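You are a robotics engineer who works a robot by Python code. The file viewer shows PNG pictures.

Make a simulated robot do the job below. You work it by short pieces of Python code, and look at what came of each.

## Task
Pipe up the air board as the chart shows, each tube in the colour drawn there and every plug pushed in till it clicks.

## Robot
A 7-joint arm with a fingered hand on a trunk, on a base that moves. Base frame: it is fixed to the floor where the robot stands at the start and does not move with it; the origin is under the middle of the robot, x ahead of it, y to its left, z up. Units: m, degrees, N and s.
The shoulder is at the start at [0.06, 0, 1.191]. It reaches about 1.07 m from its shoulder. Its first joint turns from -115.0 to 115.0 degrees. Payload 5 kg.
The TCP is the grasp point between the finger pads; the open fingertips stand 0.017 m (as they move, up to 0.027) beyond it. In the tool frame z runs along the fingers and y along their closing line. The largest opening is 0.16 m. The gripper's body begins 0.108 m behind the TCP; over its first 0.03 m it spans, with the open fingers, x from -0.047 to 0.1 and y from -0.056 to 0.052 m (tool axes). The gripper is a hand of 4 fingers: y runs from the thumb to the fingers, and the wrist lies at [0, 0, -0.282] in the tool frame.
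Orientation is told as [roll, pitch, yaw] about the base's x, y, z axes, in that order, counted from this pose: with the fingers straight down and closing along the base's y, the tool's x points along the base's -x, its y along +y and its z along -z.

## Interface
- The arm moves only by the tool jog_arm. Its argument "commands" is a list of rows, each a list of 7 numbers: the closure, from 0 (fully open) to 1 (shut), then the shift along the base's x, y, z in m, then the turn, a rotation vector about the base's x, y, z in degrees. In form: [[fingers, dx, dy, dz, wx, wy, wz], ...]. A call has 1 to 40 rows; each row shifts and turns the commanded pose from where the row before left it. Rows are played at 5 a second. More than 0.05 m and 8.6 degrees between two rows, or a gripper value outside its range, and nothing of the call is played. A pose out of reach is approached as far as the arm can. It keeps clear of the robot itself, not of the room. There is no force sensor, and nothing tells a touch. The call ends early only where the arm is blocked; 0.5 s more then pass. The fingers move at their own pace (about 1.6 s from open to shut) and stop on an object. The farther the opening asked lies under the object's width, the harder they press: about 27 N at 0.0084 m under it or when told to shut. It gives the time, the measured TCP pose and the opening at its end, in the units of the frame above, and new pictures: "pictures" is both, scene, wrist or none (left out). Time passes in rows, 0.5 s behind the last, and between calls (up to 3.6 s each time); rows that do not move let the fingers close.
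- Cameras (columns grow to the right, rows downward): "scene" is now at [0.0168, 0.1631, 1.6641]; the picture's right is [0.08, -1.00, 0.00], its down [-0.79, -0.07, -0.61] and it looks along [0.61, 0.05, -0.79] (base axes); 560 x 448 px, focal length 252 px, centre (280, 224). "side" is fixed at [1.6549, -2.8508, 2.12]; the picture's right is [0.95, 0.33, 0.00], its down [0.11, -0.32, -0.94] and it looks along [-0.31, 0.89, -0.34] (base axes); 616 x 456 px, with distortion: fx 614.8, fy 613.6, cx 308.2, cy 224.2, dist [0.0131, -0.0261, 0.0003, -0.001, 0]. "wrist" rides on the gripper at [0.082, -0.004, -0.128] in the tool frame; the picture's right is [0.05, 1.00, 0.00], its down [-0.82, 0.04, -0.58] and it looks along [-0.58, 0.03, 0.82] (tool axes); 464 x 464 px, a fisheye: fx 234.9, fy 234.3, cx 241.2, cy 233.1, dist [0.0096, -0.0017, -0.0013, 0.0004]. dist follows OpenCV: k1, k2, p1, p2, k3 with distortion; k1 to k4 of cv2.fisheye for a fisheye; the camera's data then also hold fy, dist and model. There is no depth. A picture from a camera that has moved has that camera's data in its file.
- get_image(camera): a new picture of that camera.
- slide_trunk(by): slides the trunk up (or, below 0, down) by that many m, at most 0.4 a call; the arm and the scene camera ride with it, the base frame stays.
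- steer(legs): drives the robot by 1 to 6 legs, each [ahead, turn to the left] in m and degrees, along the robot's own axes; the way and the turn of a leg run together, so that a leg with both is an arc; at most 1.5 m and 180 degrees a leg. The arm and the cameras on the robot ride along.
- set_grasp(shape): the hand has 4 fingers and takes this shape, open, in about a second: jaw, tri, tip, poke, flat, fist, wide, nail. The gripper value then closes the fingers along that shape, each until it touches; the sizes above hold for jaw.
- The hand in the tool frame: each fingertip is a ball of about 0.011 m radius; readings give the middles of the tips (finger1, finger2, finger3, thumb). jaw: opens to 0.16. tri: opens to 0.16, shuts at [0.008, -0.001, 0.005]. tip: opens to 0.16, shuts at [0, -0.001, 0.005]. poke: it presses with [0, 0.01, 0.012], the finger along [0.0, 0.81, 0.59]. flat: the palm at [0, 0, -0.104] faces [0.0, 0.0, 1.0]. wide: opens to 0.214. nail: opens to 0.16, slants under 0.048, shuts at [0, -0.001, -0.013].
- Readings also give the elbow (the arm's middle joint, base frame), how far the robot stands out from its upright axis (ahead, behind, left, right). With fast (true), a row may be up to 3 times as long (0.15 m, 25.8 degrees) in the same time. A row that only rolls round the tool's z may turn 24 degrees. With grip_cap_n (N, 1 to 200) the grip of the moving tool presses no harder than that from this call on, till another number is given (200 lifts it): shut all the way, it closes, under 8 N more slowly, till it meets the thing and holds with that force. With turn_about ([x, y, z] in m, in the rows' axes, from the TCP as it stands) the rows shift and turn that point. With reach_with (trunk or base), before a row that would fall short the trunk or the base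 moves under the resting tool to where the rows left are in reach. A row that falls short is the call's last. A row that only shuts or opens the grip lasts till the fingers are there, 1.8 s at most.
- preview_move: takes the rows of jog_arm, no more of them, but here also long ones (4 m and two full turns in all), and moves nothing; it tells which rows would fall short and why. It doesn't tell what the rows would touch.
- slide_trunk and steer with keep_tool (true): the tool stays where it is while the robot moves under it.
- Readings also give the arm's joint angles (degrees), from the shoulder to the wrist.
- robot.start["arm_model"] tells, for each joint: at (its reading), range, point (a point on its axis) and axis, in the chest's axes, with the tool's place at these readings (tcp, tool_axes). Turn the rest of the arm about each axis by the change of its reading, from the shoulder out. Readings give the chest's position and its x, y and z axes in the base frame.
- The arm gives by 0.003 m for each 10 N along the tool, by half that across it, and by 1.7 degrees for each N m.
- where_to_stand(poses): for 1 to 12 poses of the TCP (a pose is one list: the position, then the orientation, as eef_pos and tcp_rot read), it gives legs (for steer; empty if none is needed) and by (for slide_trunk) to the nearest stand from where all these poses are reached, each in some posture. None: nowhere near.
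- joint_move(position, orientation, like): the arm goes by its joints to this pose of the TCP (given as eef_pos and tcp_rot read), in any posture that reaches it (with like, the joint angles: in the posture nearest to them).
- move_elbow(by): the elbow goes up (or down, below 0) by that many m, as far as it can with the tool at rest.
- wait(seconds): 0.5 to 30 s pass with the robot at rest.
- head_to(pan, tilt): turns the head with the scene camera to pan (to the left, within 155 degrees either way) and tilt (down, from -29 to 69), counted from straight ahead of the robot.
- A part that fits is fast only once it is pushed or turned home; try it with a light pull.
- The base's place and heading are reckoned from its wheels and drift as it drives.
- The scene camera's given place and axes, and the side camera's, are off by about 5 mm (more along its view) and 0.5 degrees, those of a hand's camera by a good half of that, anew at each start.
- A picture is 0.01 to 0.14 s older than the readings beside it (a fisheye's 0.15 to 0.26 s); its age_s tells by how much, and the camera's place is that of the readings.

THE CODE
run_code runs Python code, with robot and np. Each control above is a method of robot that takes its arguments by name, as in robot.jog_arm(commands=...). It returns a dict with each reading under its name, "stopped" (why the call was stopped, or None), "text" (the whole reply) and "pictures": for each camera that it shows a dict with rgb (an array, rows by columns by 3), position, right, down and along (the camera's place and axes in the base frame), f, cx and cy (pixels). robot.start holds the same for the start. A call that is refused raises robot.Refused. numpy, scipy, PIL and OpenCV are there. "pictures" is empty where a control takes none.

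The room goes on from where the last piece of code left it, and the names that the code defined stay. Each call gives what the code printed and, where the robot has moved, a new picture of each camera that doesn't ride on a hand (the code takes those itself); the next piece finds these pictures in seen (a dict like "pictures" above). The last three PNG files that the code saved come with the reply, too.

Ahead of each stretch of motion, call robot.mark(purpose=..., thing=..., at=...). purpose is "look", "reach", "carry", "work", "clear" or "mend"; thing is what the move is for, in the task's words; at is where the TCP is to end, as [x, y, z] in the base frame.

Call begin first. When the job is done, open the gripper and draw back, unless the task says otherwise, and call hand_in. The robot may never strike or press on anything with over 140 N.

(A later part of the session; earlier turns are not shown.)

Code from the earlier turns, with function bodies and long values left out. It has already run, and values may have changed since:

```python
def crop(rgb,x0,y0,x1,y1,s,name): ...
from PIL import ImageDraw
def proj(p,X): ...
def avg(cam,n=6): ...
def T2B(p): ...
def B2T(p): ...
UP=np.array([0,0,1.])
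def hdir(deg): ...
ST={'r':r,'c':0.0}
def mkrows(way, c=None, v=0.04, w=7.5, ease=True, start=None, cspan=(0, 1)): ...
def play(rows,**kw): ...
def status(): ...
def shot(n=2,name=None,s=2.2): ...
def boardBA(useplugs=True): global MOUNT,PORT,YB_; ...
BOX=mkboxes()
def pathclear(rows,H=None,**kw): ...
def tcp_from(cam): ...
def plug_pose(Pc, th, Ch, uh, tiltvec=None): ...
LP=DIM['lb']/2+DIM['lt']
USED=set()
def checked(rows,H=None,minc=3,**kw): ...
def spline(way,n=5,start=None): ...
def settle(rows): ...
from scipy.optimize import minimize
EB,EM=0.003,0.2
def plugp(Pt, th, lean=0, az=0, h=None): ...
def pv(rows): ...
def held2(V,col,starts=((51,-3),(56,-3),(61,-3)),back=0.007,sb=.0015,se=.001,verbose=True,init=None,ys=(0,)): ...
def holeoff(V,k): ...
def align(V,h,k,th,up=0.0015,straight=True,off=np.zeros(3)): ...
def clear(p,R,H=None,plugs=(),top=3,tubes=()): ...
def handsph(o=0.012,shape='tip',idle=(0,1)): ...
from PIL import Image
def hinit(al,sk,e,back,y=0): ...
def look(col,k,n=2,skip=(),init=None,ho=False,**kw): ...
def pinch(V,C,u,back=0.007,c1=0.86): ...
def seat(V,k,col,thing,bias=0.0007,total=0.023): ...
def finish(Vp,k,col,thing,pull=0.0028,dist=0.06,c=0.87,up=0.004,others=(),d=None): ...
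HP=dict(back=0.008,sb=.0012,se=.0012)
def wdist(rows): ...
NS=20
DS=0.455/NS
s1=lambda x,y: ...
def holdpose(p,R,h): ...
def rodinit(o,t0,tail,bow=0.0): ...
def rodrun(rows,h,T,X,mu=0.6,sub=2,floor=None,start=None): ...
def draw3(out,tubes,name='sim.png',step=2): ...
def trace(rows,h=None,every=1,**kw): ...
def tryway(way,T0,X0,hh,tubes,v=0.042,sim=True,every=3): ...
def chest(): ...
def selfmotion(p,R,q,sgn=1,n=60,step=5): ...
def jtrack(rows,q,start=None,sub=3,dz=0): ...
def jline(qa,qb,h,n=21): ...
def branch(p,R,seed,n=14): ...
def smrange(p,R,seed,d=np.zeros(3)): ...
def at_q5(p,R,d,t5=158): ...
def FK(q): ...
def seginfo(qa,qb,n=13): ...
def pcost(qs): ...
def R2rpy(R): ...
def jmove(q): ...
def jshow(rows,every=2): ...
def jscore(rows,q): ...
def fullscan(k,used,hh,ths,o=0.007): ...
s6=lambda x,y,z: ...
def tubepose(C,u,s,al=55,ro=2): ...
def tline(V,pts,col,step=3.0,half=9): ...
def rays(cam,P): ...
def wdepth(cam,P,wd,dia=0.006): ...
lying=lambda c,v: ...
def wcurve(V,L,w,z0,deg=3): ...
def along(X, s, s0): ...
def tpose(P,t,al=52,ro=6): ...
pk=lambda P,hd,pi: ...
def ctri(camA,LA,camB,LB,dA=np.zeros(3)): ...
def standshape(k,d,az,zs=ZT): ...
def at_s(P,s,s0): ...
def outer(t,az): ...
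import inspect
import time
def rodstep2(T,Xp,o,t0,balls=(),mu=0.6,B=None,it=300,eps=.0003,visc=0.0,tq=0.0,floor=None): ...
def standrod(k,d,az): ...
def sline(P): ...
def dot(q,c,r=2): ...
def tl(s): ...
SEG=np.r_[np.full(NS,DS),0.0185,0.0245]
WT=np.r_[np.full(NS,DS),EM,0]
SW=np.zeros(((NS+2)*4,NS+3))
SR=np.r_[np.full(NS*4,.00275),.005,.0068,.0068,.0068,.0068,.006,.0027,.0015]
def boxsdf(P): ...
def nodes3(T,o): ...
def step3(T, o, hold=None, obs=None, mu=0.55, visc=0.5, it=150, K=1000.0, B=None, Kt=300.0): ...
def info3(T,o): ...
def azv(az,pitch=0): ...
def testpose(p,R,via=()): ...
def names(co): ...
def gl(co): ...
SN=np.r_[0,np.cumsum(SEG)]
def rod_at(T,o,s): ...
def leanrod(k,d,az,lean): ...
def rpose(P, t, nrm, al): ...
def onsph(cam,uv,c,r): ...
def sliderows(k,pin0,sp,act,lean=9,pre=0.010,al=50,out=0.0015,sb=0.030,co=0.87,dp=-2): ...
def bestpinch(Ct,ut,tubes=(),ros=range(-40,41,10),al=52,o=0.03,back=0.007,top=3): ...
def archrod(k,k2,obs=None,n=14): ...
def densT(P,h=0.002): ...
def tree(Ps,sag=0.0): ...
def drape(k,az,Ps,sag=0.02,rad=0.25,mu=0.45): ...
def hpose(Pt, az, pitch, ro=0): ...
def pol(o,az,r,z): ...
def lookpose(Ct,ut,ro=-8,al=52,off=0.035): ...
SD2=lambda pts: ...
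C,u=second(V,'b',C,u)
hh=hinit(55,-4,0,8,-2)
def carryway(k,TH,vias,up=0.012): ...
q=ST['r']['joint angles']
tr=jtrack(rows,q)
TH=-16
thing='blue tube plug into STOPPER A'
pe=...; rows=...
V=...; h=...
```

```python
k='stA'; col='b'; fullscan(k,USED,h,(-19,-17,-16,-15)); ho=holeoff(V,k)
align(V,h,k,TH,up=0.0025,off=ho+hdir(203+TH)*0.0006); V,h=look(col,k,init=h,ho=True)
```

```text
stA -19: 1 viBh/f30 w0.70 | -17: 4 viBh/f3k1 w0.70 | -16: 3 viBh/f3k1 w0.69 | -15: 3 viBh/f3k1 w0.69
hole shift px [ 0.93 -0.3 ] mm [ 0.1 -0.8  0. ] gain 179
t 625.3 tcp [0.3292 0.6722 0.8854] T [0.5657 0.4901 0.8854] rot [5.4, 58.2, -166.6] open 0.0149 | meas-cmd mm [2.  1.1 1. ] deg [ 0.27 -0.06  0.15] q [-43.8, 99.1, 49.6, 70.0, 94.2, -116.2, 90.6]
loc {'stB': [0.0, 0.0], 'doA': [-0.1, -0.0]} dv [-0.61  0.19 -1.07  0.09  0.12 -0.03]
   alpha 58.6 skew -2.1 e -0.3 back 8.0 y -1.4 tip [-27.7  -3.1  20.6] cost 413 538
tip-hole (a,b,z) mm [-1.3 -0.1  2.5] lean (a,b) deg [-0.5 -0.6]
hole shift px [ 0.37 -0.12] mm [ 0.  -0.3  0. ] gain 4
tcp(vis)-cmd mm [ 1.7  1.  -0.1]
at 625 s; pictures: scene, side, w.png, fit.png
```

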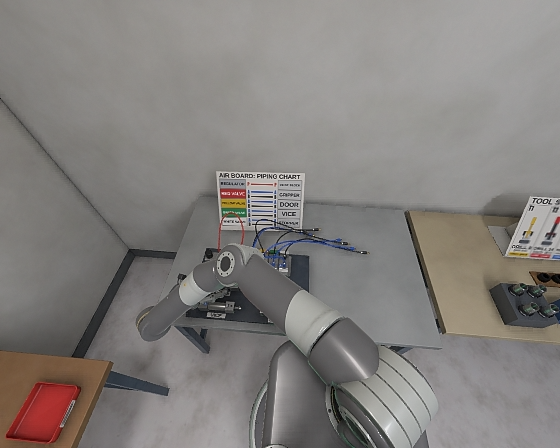

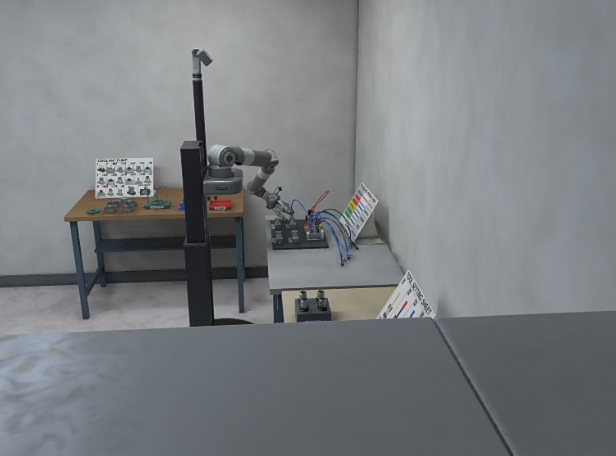

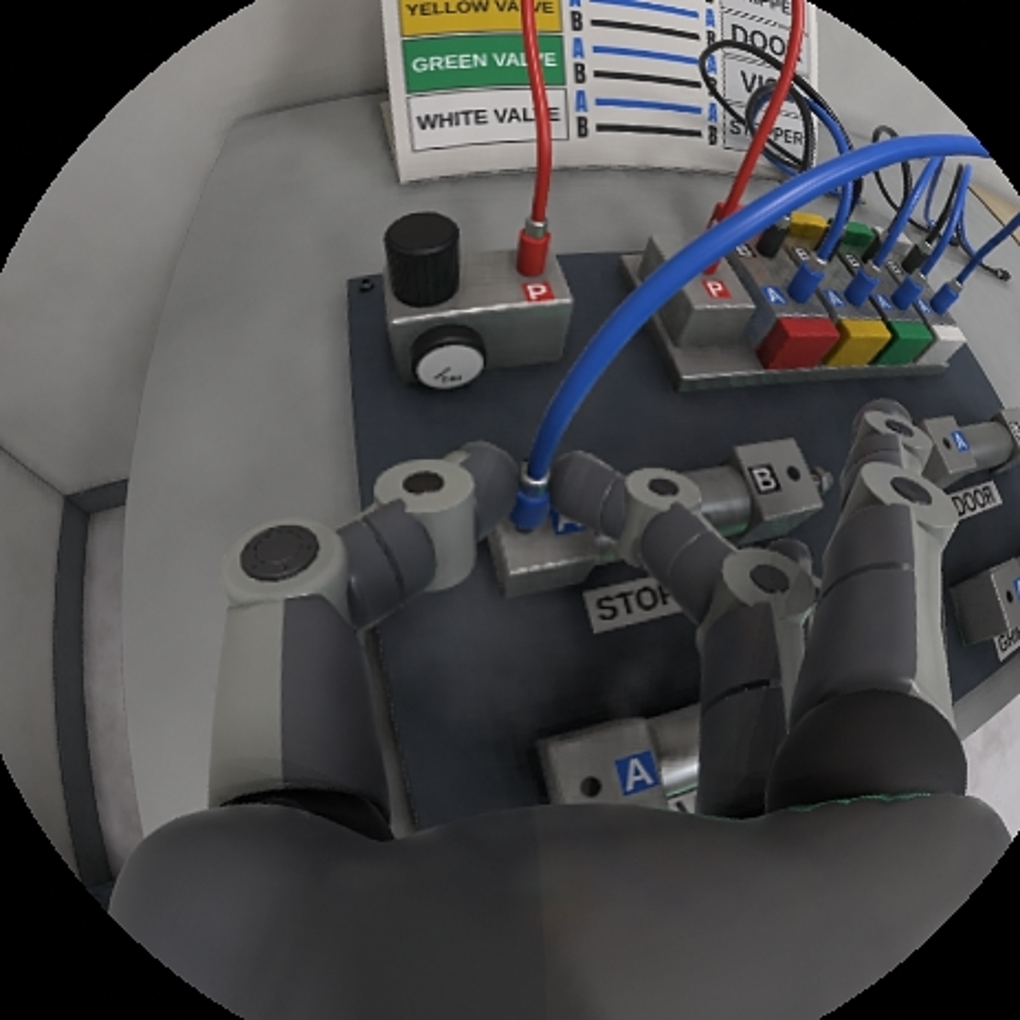

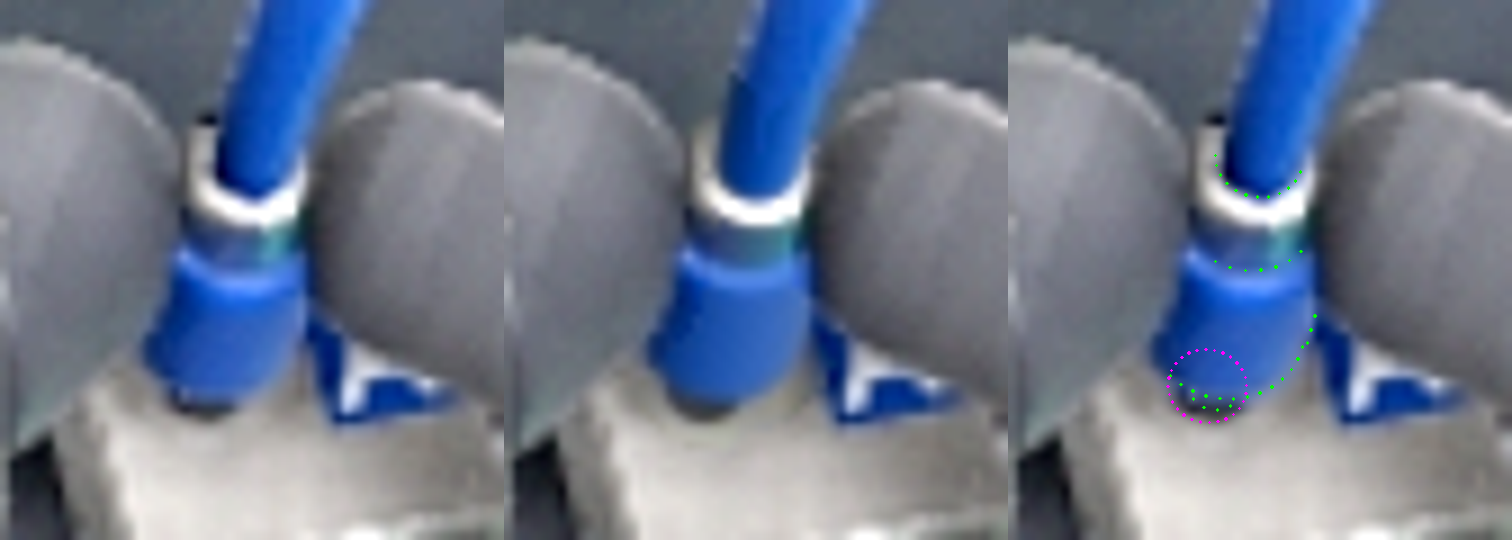

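```python
V['off']=(V['off']+ho*2)/3; Vp,h=seat(V,k,col,thing,total=0.0232)
```

```text
twist [-0.26  0.09  0.15]
t 626.9 tcp [0.3296 0.6714 0.8768] T [0.5657 0.4892 0.8768] rot [5.5, 58.2, -166.6] open 0.0149 | meas-cmd mm [1.5 0.3 1.9] deg [ 0.22 -0.07  0.06] q [-44.3, 100.0, 49.3, 68.5, 93.4, -115.2, 89.9]
loc {'doA': [0.0, 0.0]} dv [-0.5  -0.17 -0.28  0.05  0.   -0.06]
   alpha 59.3 skew -1.5 e -0.1 back 8.3 y -1.3 tip [-28.1  -2.6  20.6] cost 360 547
tip-hole (a,b,z) mm [ 0.1 -1.2 -6. ] lean (a,b) deg [-1.2 -1.1]
tcp(vis)-cmd mm [2.6 0.8 1.2]
ENTER lag 1.1 twist [-0.21  0.1   0.06]
t 628.4 tcp [0.3297 0.6727 0.8691] T [0.5663 0.4904 0.8691] rot [5.3, 58.7, -166.9] open 0.0155 | meas-cmd mm [ 1.6  1.6 10.4] deg [ 0.44 -0.54 -0.06] q [-45.2, 101.2, 48.9, 66.4, 92.5, -114.2, 89.3]
loc {'doA': [-0.0, 0.1]} dv [-0.72 -0.   -0.78  0.09  0.06 -0.09]
   alpha 60.1 skew -2.0 e -0.4 back 7.4 y -0.4 tip [-27.7  -2.   19.4] cost 366 548
tip-hole (a,b,z) mm [ -0.7  -0.6 -13.5] lean (a,b) deg [-1.5 -0.3]
tcp(vis)-cmd mm [2.5 1.6 8.9]
PUSH depth -13.5 lag 9.0
enc lag 9.4 twist [-0.37  0.58 -0.06] [(2.6, 'viBh', 'f3k1'), (4.2, 'stAh', 'th0')]
at 628 s; pictures: scene, side, w.png, fit.png
```

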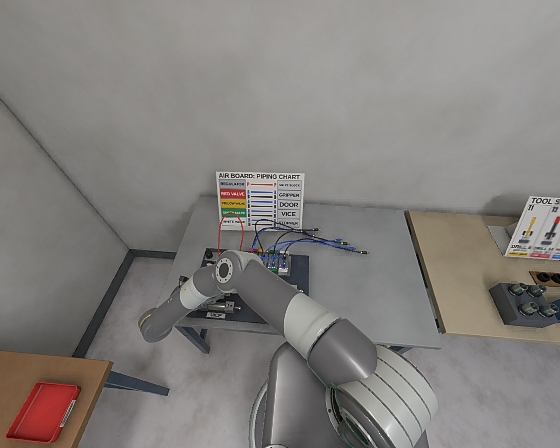

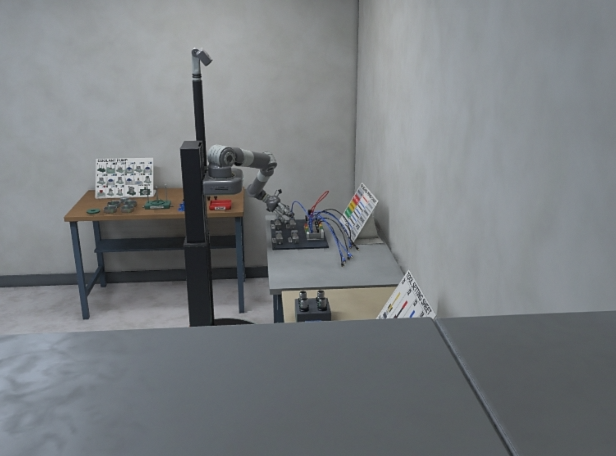

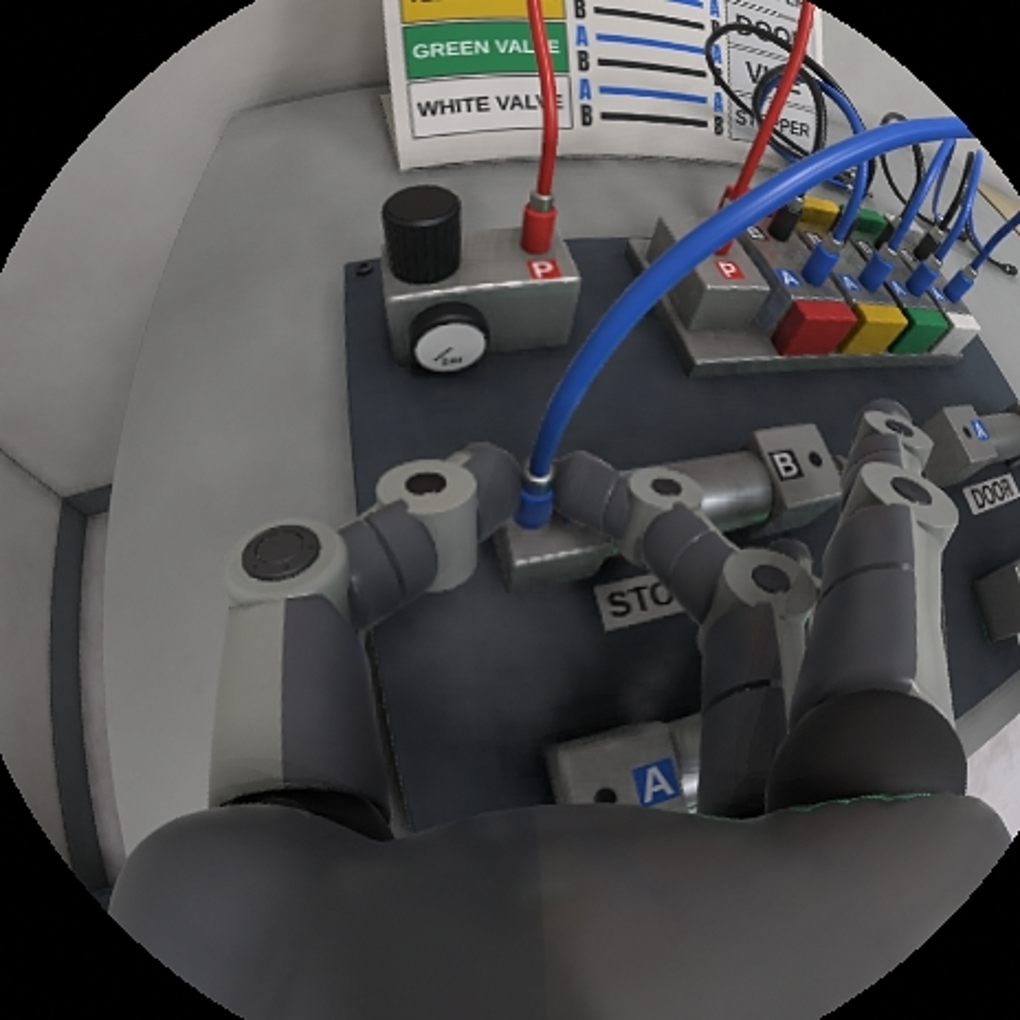

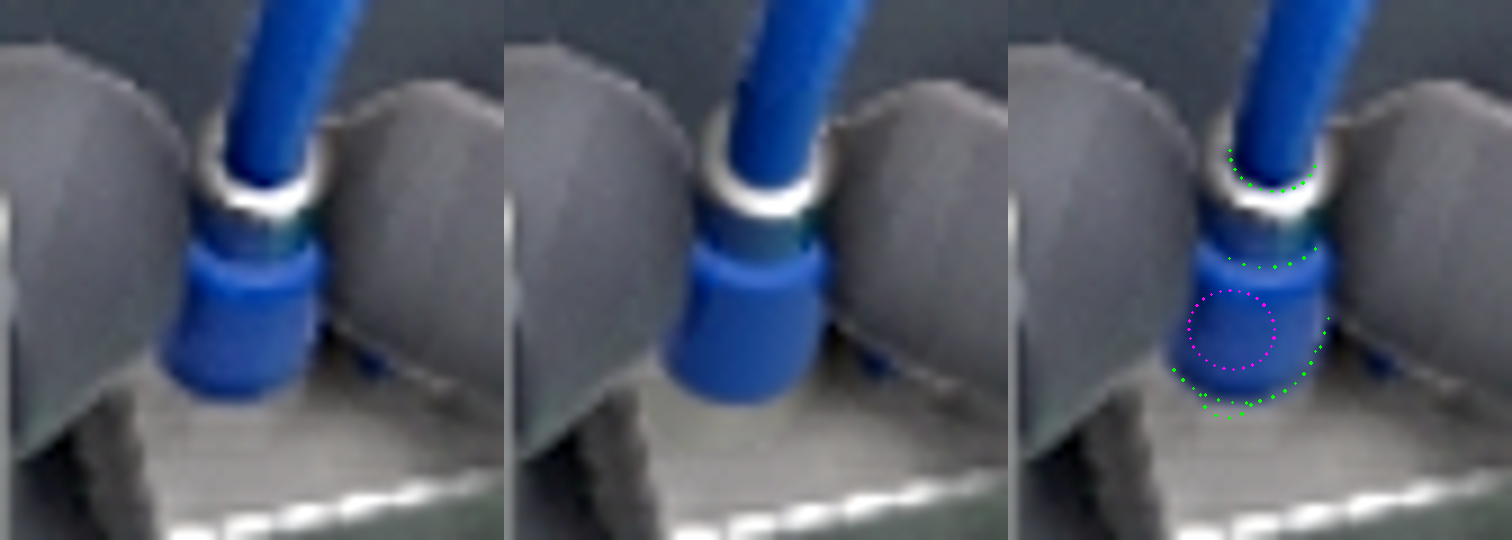

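```python
def retreat(k,back=0.05,up=0.035):
    p,R=tcp_from(Vp['cam']); d=-R[:,2]*back+UP*up; print('retreat',min(clear(p+d*f,R,handsph(0.02),plugs=USED|{k},top=1)[0] for f in np.linspace(0.1,1,10))); return d
d=retreat(k); ST['l0']=0.0005
W_1=finish(Vp,k,col,thing,others=[('regP','r')],d=d)
```

```text
retreat (2.1, 'plug stA', 'th0')
PULL rise enc 0.8 vis 0.7 lag -2.0
((6.8, 'plug stA', 'th0'), 0) every row is in reach
t 631.3 tcp [0.2862 0.6663 0.9317] T [0.5238 0.5015 0.9317] rot [5.7, 58.1, -166.6] open 0.0199 | meas-cmd mm [ 0.6  0.5 -0.6] deg [ 0.09 -0.   -0.11] q [-45.9, 94.1, 51.2, 75.8, 102.9, -123.1, 96.7]
loc {'stB': [0.2, -0.0], 'viA': [-0.0, 0.1], 'doA': [-0.2, -0.0]} dv [-0.86  0.11 -0.15  0.07  0.09  0.01]
stA gap -0.9 lean [ 0.5 -0.7] cost 356
regP gap 0.7 lean [-1.1 -0.1] cost 546
at 631 s; pictures: scene, side, w.png, seat.png
```

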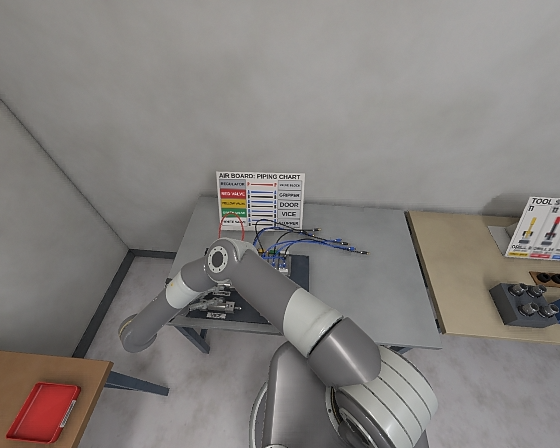

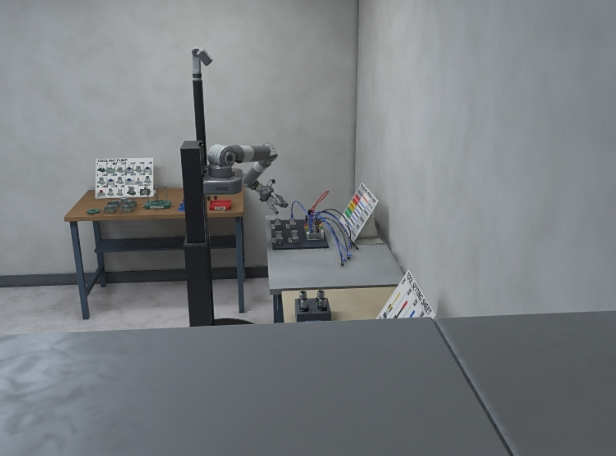

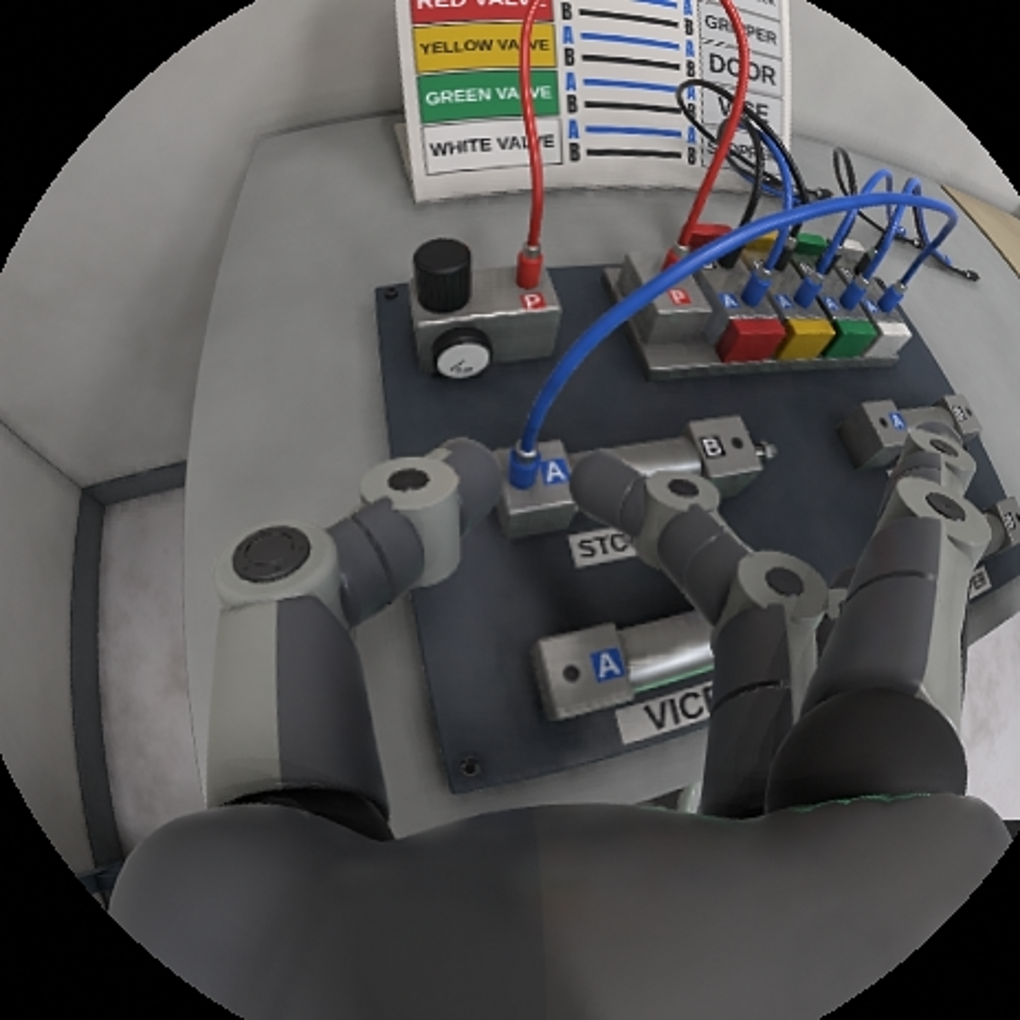

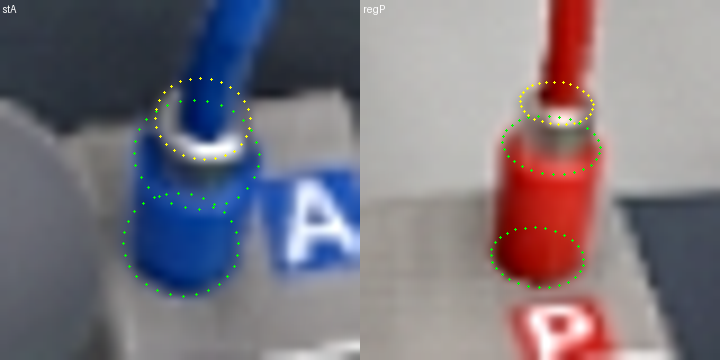

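```python
def segseg(A0,A1,B0,B1):
    d1=A1-A0; d2=B1-B0; r=A0-B0; a=(d1*d1).sum(1); e=(d2*d2).sum(1); f=(d2*r).sum(1); c=(d1*r).sum(1); b=(d1*d2).sum(1); den=a*e-b*b
    s=np.clip(np.where(den>1e-14,(b*f-c*e)/np.maximum(den,1e-14),.5),0,1); t=np.clip((b*s+f)/e,0,1); s=np.clip((b*t-c)/a,0,1); return s,t
SGR=np.r_[np.full(NS,.00275),.0068,.005]
class World:
    def __init__(s): s.T={}; s.o={}; s.hold={}; s.Nb={}; s.pairN={}
    def copy(s):
        import copy; return copy.deepcopy(s)
    def add(s,k,T,hold=None): s.T[k]=T.copy(); s.o[k]=B2T(PORT[k]+UP*0.029); s.hold[k]=hold
    def X(s,k): return nodes3(s.T[k],s.o[k])
    def step(s,mu=0.5,mut=0.5,visc=4.0,it=100,K=1000.,Kt=400.,keys=None):
        ks=keys or list(s.T); n=len(ks); O=np.array([s.o[k] for k in ks]); M=NS+3
        def nod(T): return np.concatenate([O[:,None],O[:,None]+np.cumsum(np.concatenate([T,T[:,-1:],T[:,-1:]],1)*SEG[None,:,None],1)],1)
        T=np.array([s.T[k] for k in ks]); Xp=nod(T); Pp=np.einsum('ij,rjk->rik',SW,Xp).reshape(-1,3); SRr=np.tile(SR,n)
        D,g0=boxsdf(Pp); near=np.where(D-SRr<0.03)[0]; Pn=Pp[near]; g0=g0[near]; Nn=2*K*np.maximum(SRr[near]-D[near],0)
        Wn=np.zeros((len(near),n*M)); 
        for a_,i in enumerate(near): r_,j=divmod(i,len(SR)); Wn[a_,r_*M:(r_+1)*M]=SW[j]
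        Xf=Xp.reshape(-1,3); ids=np.array([r_*M+i for r_ in range(n) for i in range(NS+2)]); rid=ids//M; mid=(Xf[ids]+Xf[ids+1])/2; rad=np.tile(SGR,n)
        I_,J_=np.where((np.linalg.norm(mid[:,None]-mid[None],axis=2)<0.045)&(rid[:,None]<rid[None])); Wc=np.zeros((0,n*M)); nc=np.zeros((0,3)); d0=np.zeros(0)
        if len(I_):
            a_,b_=ids[I_],ids[J_]; u_,v_=segseg(Xf[a_],Xf[a_+1],Xf[b_],Xf[b_+1]); v=Xf[a_]*(1-u_)[:,None]+Xf[a_+1]*u_[:,None]-Xf[b_]*(1-v_)[:,None]-Xf[b_+1]*v_[:,None]; dd=np.linalg.norm(v,axis=1); gap=dd-rad[I_]-rad[J_]
            keep=[]
            for i in np.argsort(gap):
                if gap[i]>0.022: break
                if all(not(rid[I_[i]]==rid[I_[j]] and rid[J_[i]]==rid[J_[j]] and abs(a_[i]+u_[i]-a_[j]-u_[j])<1.6 and abs(b_[i]+v_[i]-b_[j]-v_[j])<1.6) for j in keep): keep.append(i)
            if keep:
                Wc=np.zeros((len(keep),n*M))
                for m,i in enumerate(keep): Wc[m,a_[i]]+=1-u_[i]; Wc[m,a_[i]+1]+=u_[i]; Wc[m,b_[i]]-=1-v_[i]; Wc[m,b_[i]+1]-=v_[i]
                nc=v[keep]/np.maximum(dd[keep],1e-9)[:,None]; d0=(rad[I_]+rad[J_])[keep]+0.0005
        vp=Wc@Xf; Nc=2*Kt*np.maximum(d0-(vp*nc).sum(1),0); kw=np.r_[2,np.ones(NS-1)][None,:,None]*EB/DS; WTf=np.tile(np.r_[0,WT],n); H=[]
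        for r_,k in enumerate(ks):
            h=s.hold[k]
            if h: ih=min(np.searchsorted(SN,h[0])-1,NS+1); H.append((r_,ih,(h[0]-SN[ih])/SEG[ih],h[1],h[2],h[3]))
        for rep in range(2):
            def f(x):
                Y=x.reshape(n,NS,3); ln=np.linalg.norm(Y,axis=2)[...,None]; T=Y/ln; X=nod(T).reshape(-1,3); dT=np.diff(np.concatenate([np.tile(UP,(n,1,1)),T],1),axis=1); e=X-Xf
                E=.5*(kw*dT*dT).sum()+WTf@X[:,2]+.01*((ln-1)**2).sum()+.5*visc*(e*e).sum(); gX=visc*e; gX[:,2]+=WTf; gT=np.zeros((n,NS,3))
                if len(near):
                    P=Wn@X; D,g=boxsdf(P); pen=np.maximum(SRr[near]-D,0); e=P-Pn; et=e-g0*(e*g0).sum(1)[:,None]; m=np.sqrt((et*et).sum(1)+4e-8); E+=K*pen@pen+mu*Nn@m; gX+=Wn.T@(-2*K*pen[:,None]*g+(mu*Nn/m)[:,None]*et)
                if len(d0):
                    v=Wc@X; pen=np.maximum(d0-(v*nc).sum(1),0); e=v-vp; et=e-nc*(e*nc).sum(1)[:,None]; m=np.sqrt((et*et).sum(1)+4e-8); E+=Kt*pen@pen+mut*Nc@m; gX+=Wc.T@(-2*Kt*pen[:,None]*nc+(mut*Nc/m)[:,None]*et)
                for r_,ih,fh,Ph,th,kk in H:
                    i=r_*M+ih; v=X[i]*(1-fh)+X[i+1]*fh-Ph; E+=300*v@v; gX[i]+=600*v*(1-fh); gX[i+1]+=600*v*fh; j=min(ih,NS-1); v=T[r_,j]-th; E+=kk*v@v; gT[r_,j]+=2*kk*v
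                G=np.cumsum(gX.reshape(n,M,3)[:,:0:-1],1)[:,::-1]*SEG[None,:,None]; g=G[:,:NS]+gT; g[:,-1]+=G[:,NS]+G[:,NS+1]; m=kw*dT; g+=m; g[:,:-1]-=m[:,1:]
                g=(g-T*(g*T).sum(2)[...,None])/ln+.02*(ln-1)*T; return E*100,g.ravel()*100
            Y=minimize(f,T.ravel(),jac=True,method='L-BFGS-B',options=dict(maxiter=it,ftol=1e-13,gtol=1e-6,maxcor=20)).x.reshape(n,NS,3); T=Y/np.linalg.norm(Y,axis=2)[...,None]; X=nod(T).reshape(-1,3)
            if len(near): D,g=boxsdf(Wn@X); N2=2*K*np.maximum(SRr[near]-D,0); g0=np.where((N2>0)[:,None],g,g0); Nn=.4*Nn+.6*N2
            if len(d0): Nc=.4*Nc+.6*2*Kt*np.maximum(d0-((Wc@X)*nc).sum(1),0)
        for r_,k in enumerate(ks): s.T[k]=T[r_]
        return np.abs(X-Xf).max()
    def relax(s,n=60,tol=2.5e-4,**kw):
        for i in range(n):
            if s.step(**kw)<tol: break
        return i
    def move(s,k,sh,way,kk=0.3,h=0.012,**kw):
        # way: list of (P,t)
        for (P0,t0),(P1,t1) in zip(way[:-1],way[1:]):
            m=max(1,int(np.ceil(max(np.linalg.norm(P1-P0)/h,np.linalg.norm(t1-t0)/0.1))))
            for f_ in np.linspace(0,1,m+1)[1:]: t=t0+(t1-t0)*f_; s.hold[k]=(sh,P0+(P1-P0)*f_,t/np.linalg.norm(t),kk); s.step(**kw)
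    def plugged(s,k,k2): s.hold[k]=(0.48,B2T(PORT[k2])+UP*0.0045,-UP,3.0)
    def tubes(s,skip=()): return [(k,T2B(densT(s.X(k),0.005))) for k in s.T if k not in skip]
def drawW(Ws,name='sim.png',S=900):
    ims=[]
    for W in Ws:
        I=Image.new('RGB',(640,900),(255,255,255)); d=ImageDraw.Draw(I); f=lambda P:[(int((0.58-q[1])*S*.8),int((0.95-q[0])*S*.8)) for q in P]; g=lambda P:[(int((q[0]-0.28)*S),int(890-(q[2]-0.68)*S)) for q in P]
        for k_,(a0,a1,b0,b1,z) in BOX.items():
            if k_!='bench': d.rectangle(f([(a1,b1),(a0,b0)]),outline=(170,170,170)); d.rectangle(g([(a0,0,max(z,.8)),(a1,0,.795)]),outline=(200,200,200))
        for k in W.T:
            X=W.X(k); c={'W':(120,120,120),'G':(0,160,0),'Y':(220,170,0),'R':(220,0,0)}[k[0]]; w=3 if k[1]=='A' else 1
            for fn in (f,g): d.line(fn(X),fill=c,width=w); d.line(fn(X[-3:]),fill=c,width=6); d.text(fn(X)[-1],k,fill=(0,0,0))
        ims.append(np.array(I))
    Image.fromarray(np.hstack(ims)).save(name)
W0_=World(); o=B2T(PORT['WA']+UP*0.029); W0_.add('WA',standrod('WA',0.338,107.6)[1]); W0_.plugged('WA','stA'); t0=time.time(); print(W0_.relax(),time.time()-t0)
cam=W_1['cam']; I=Image.fromarray(W_1['rgb']).resize((1020,1020),Image.BICUBIC); dr=ImageDraw.Draw(I)
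for q_ in proj(cam,T2B(W0_.X('WA'))): x,y=(q_+.5)*2.2-.5; dr.ellipse([x-3,y-3,x+3,y+3],fill=(255,0,0))
I.save('a.png'); sd=avg('side',4); crop(sd['rgb'],260,170,380,280,8,'sd.png'); I=Image.open('sd.png'); dr=ImageDraw.Draw(I)
for q_ in proj(sd,T2B(W0_.X('WA'))): x,y=(q_-[.75,-3]-[260,170]+.5)*8-.5; dr.ellipse([x-2,y-2,x+2,y+2],fill=(255,0,0))
I.save('sd.png')
```

```text
12 1.580925464630127
at 631 s; pictures: a.png, sd.png
```

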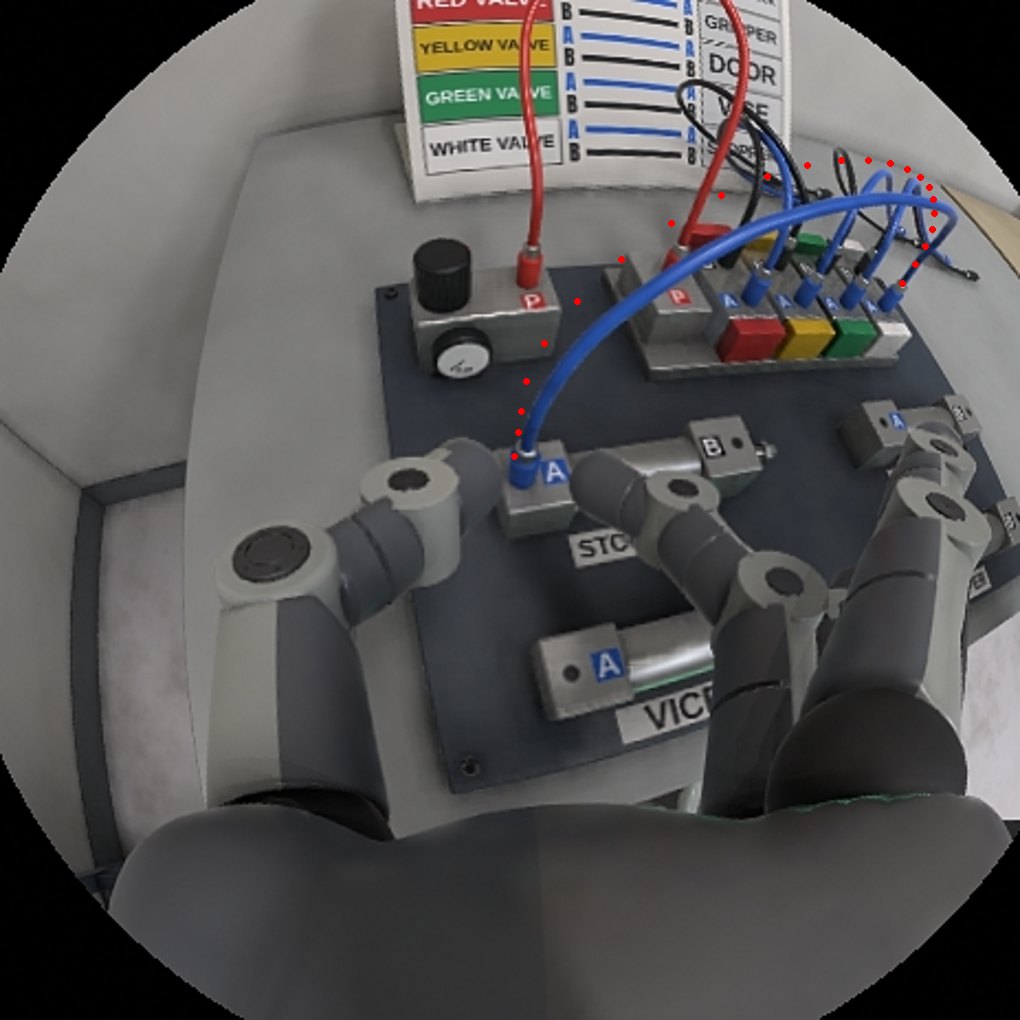

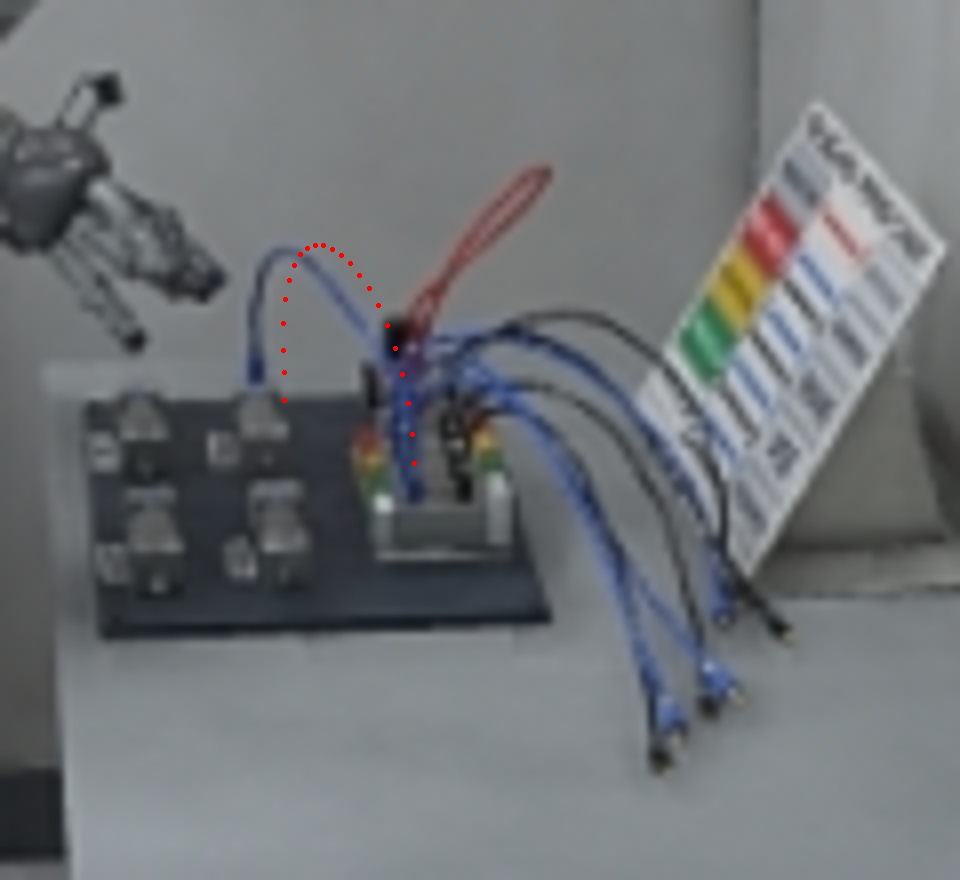

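```python
src=inspect.getsource(World.step).replace("SRr=np.tile(SR,n)","SRr=np.concatenate([np.where((np.arange(len(SR))>=NS*4)&bool(s.hold[k] and s.hold[k][3]>2),-1,SR) for k in ks])")
import textwrap; exec(textwrap.dedent(src)); World.step=step
W0_=World(); W0_.add('WA',standrod('WA',0.338,107.6)[1]); W0_.plugged('WA','stA'); W0_.relax(); print(np.round(W0_.X('WA')[::2],3))
def hang(W,k,az,r=0.29,z=0.85,sh=0.345,verbose=True,az0=None,mu=0.5,mut=0.5):
    W=W.copy(); o=B2T(PORT[k]+UP*0.029); az0=az if az0 is None else az0; T=standrod(k,0.30,az0)[1]; P0=pol(o,az0,0.17,1.14)
    for i in range(6): T=step3(T,o,hold=(sh,P0,azv(az0,0)))
    W.add(k,T); W.move(k,sh,[(P0,azv(az0,0)),(pol(o,(az+az0)/2,0.25,1.03),azv((az+az0)/2,20)),(pol(o,az,r-0.01,0.94),azv(az,35)),(pol(o,az,r,z),azv(az,45))],mu=mu,mut=mut,kk=0.05,visc=1.5)
    W.hold[k]=None; n=W.relax(visc=6.0,mu=mu,mut=mut,n=80)
    if verbose: print(k,az,info3(W.T[k],o),n,bestpinch(W.X(k)[-2],W.T[k][-1],top=1,o=0.024))
    return W
t0=time.time(); Ws=[hang(W0_,'WB',az,r=r) for az,r in ((160,0.315),(170,0.305))]+[hang(W0_,'GA',170,r=0.275)]; print(time.time()-t0); drawW(Ws)
```

```text
[[0.672 0.17  0.886]
 [0.668 0.182 0.93 ]
 [0.659 0.212 0.962]
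 [0.647 0.25  0.983]
 [0.633 0.293 0.993]
 [0.619 0.336 0.996]
 [0.606 0.379 0.991]
 [0.592 0.421 0.979]
 [0.58  0.458 0.956]
 [0.572 0.485 0.921]
 [0.57  0.491 0.876]
 [0.57  0.492 0.833]]
WB 160 plug [0.354 0.296 0.736] span 0.392 pitch 52 az 158 top [0.648 0.186 0.938] 20 [((26.3, 'table', 'thk1'), -10, 0.477)]
WB 170 plug [0.354 0.232 0.726] span 0.374 pitch 58 az 170 top [0.649 0.181 0.942] 15 [((24.7, 'table', 'thk1'), 10, 0.49)]
GA 170 plug [0.365 0.272 0.72 ] span 0.321 pitch 65 az 168 top [0.604 0.227 0.963] 18 [((18.7, 'table', 'f10'), 0, 0.506)]
18.18534541130066
at 631 s; pictures: sim.png
```

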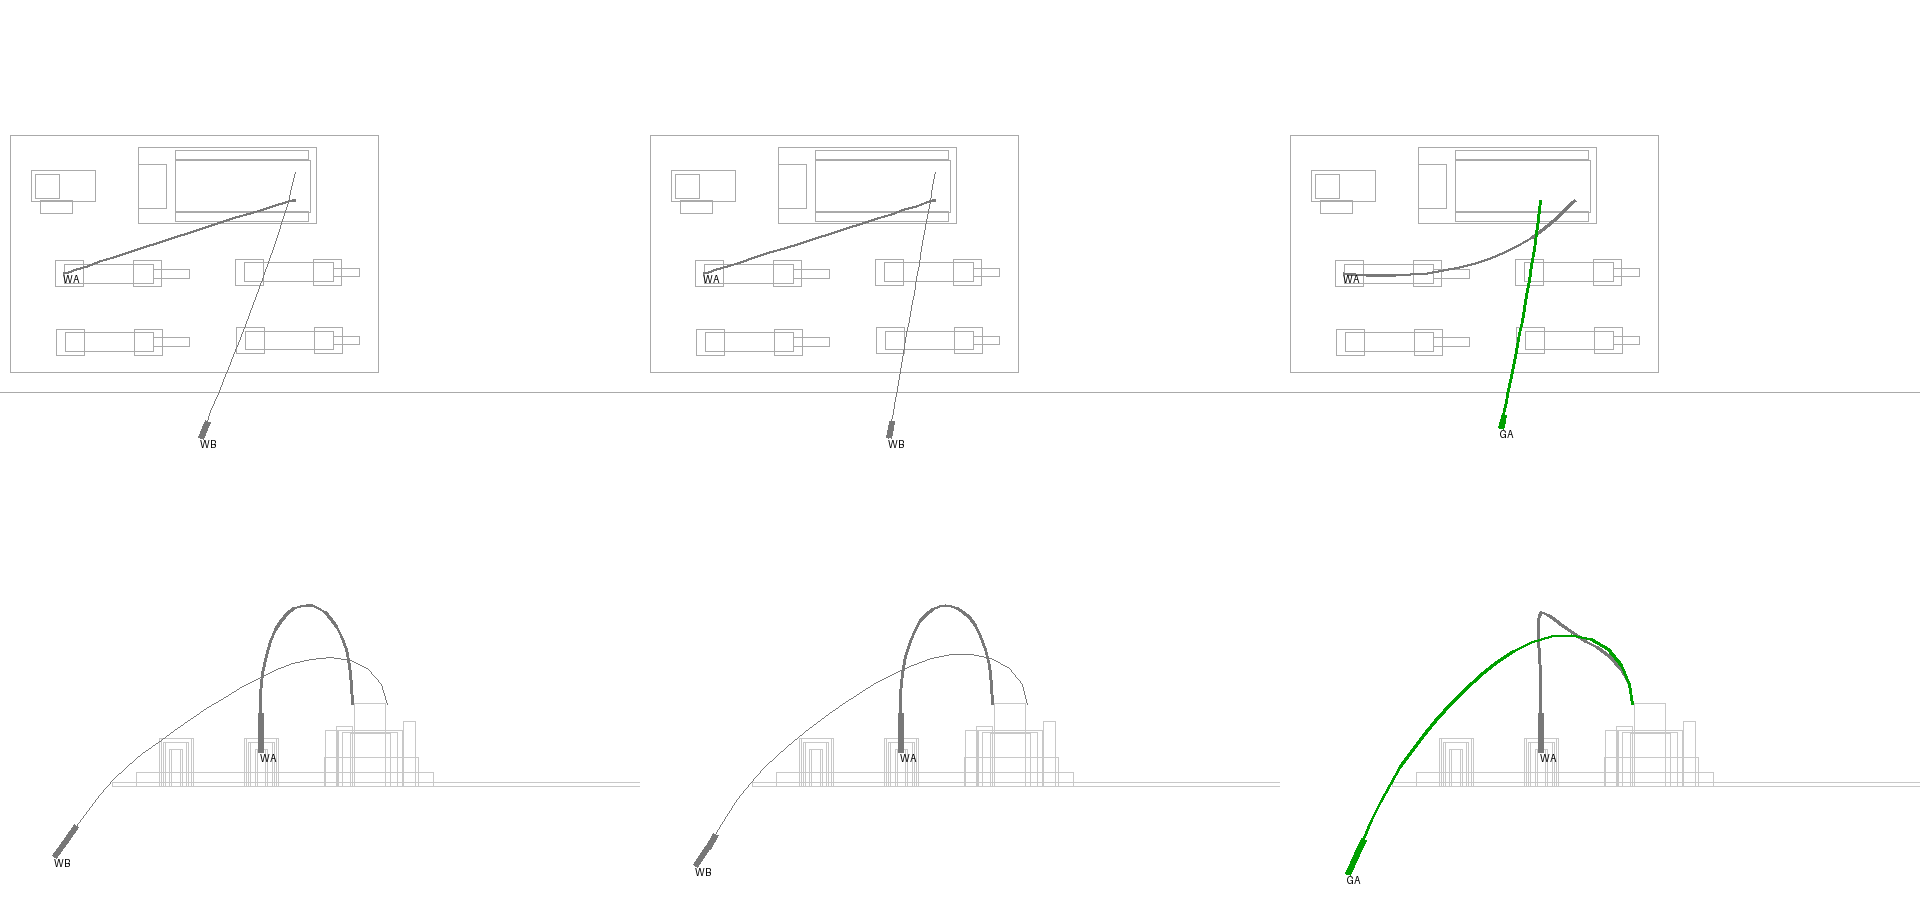

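```python
def plugin(W,k,k2,zh=0.93,mut=0.4):
    W=W.copy(); X=W.X(k); o=W.o[k]; P0,t0=rod_at(W.T[k],o,0.467); e=B2T(PORT[k2]); t1=(t0-UP)/2
    W.move(k,0.467,[(P0,t0),(P0*[0,1,0]+[0.35,0,0.82],t0),((P0+e)/2*[0,1,0]+[0.39,0,zh-.02],t0),(e*[1,1,0]+[-0.03,0,zh],t1),(e+UP*0.05,-UP),(e+UP*0.033,-UP)],kk=1.0,mut=mut,visc=1.5)
    W.plugged(k,k2); W.relax(mut=mut,visc=3.0,n=30); return W
t0=time.time()
W2_=plugin(Ws[0],'WB','stB'); W3h=hang(W2_,'GA',168,r=0.275); W3_=plugin(W3h,'GA','viA'); W4h=hang(W3_,'GB',175,r=0.305); W4_=plugin(W4h,'GB','viB'); print(time.time()-t0); drawW([W3h,W4h,W4_])
```

```text
GA 168 plug [0.364 0.282 0.721] span 0.325 pitch 64 az 167 top [0.604 0.23  0.963] 17 [((19.9, 'table', 'thn'), 0, 0.512)]
GB 175 plug [0.371 0.246 0.757] span 0.354 pitch 53 az 166 top [0.619 0.204 0.97 ] 35 [((8.6, 'table', 'thk1'), 0, 0.453)]
37.61861824989319
at 631 s; pictures: sim.png
```

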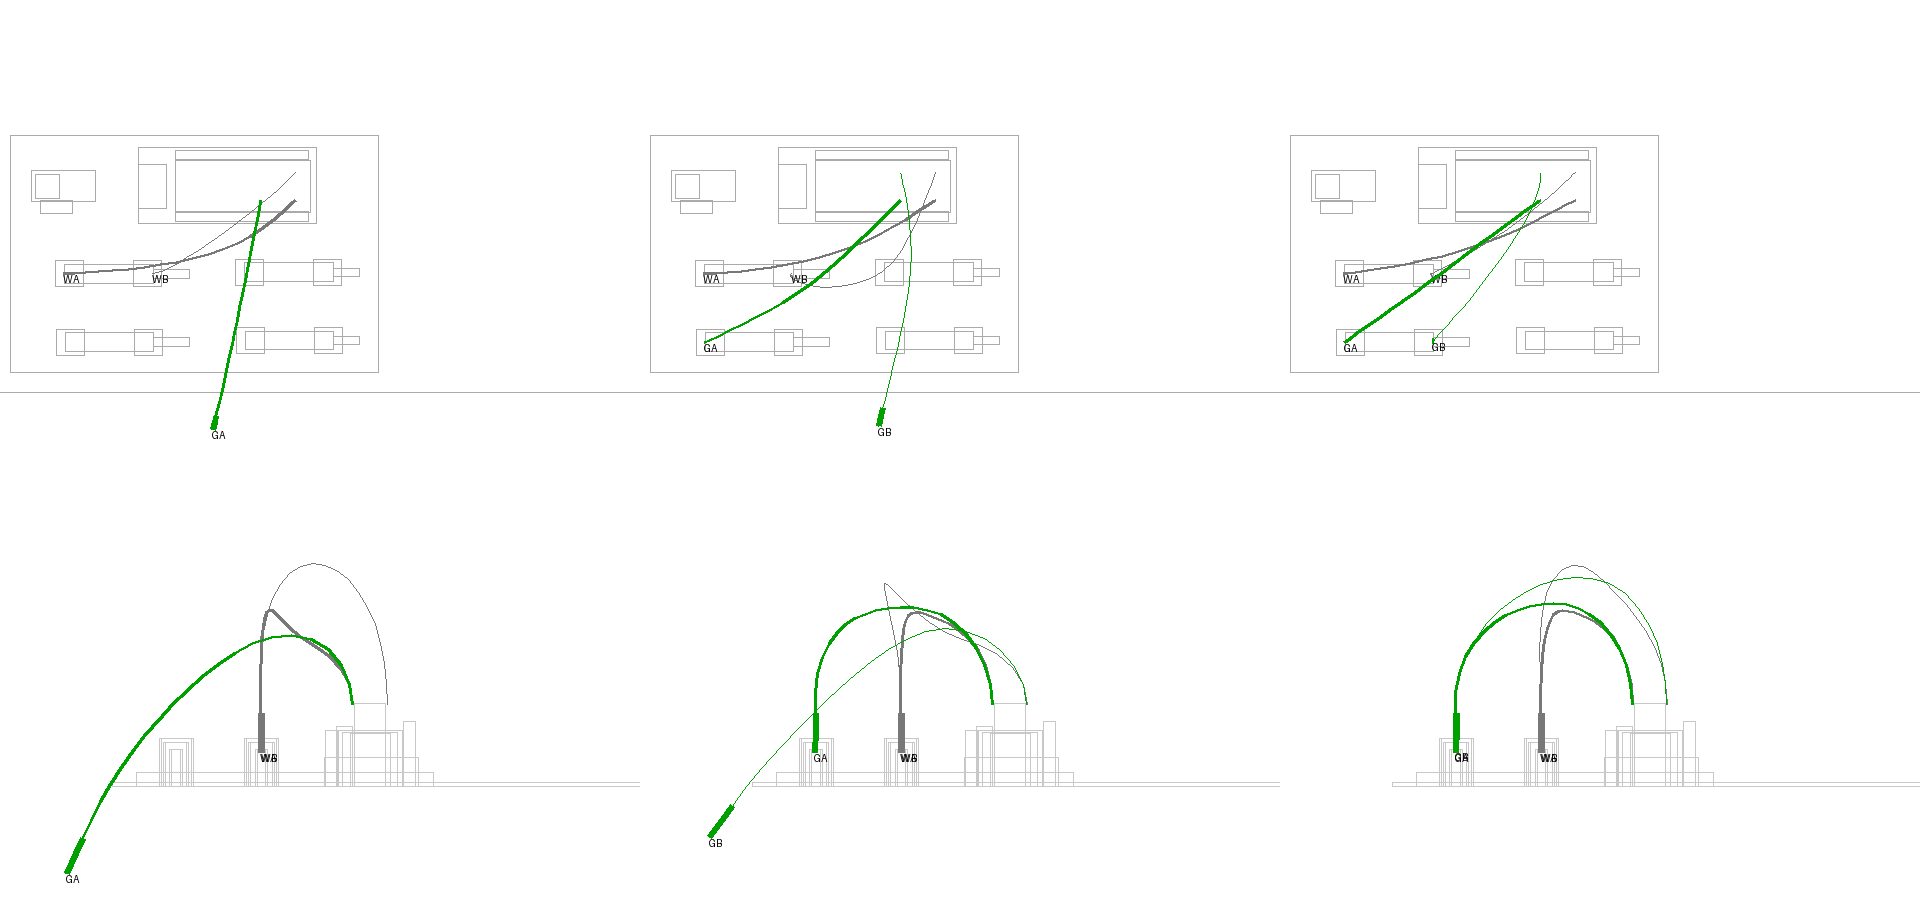

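```python
t0=time.time(); Wy=[]
for k,az,r in (('YA',180,0.275),('YB',180,0.305),('RA',180,0.275)): Wy.append(hang(W4_,k,az,r=r)); print(time.time()-t0)
drawW(Wy)
```

```text
YA 180 plug [0.394 0.24  0.789] span 0.289 pitch 64 az 173 top [0.566 0.239 1.011] 43 [((-8.1, 'table', 'thn'), 0, 0.431)]
12.03403615951538
YB 180 plug [0.416 0.236 0.819] span 0.307 pitch 60 az 178 top [0.606 0.244 1.019] 45 [((1.1, 'plate', 'thn'), 0, 0.405)]
28.0660617351532
RA 180 plug [0.392 0.348 0.769] span 0.289 pitch 69 az -164 top [0.577 0.343 0.995] 79 [((-8.1, 'table', 'f10'), 20, 0.54)]
49.27194023132324
at 631 s; pictures: sim.png
```

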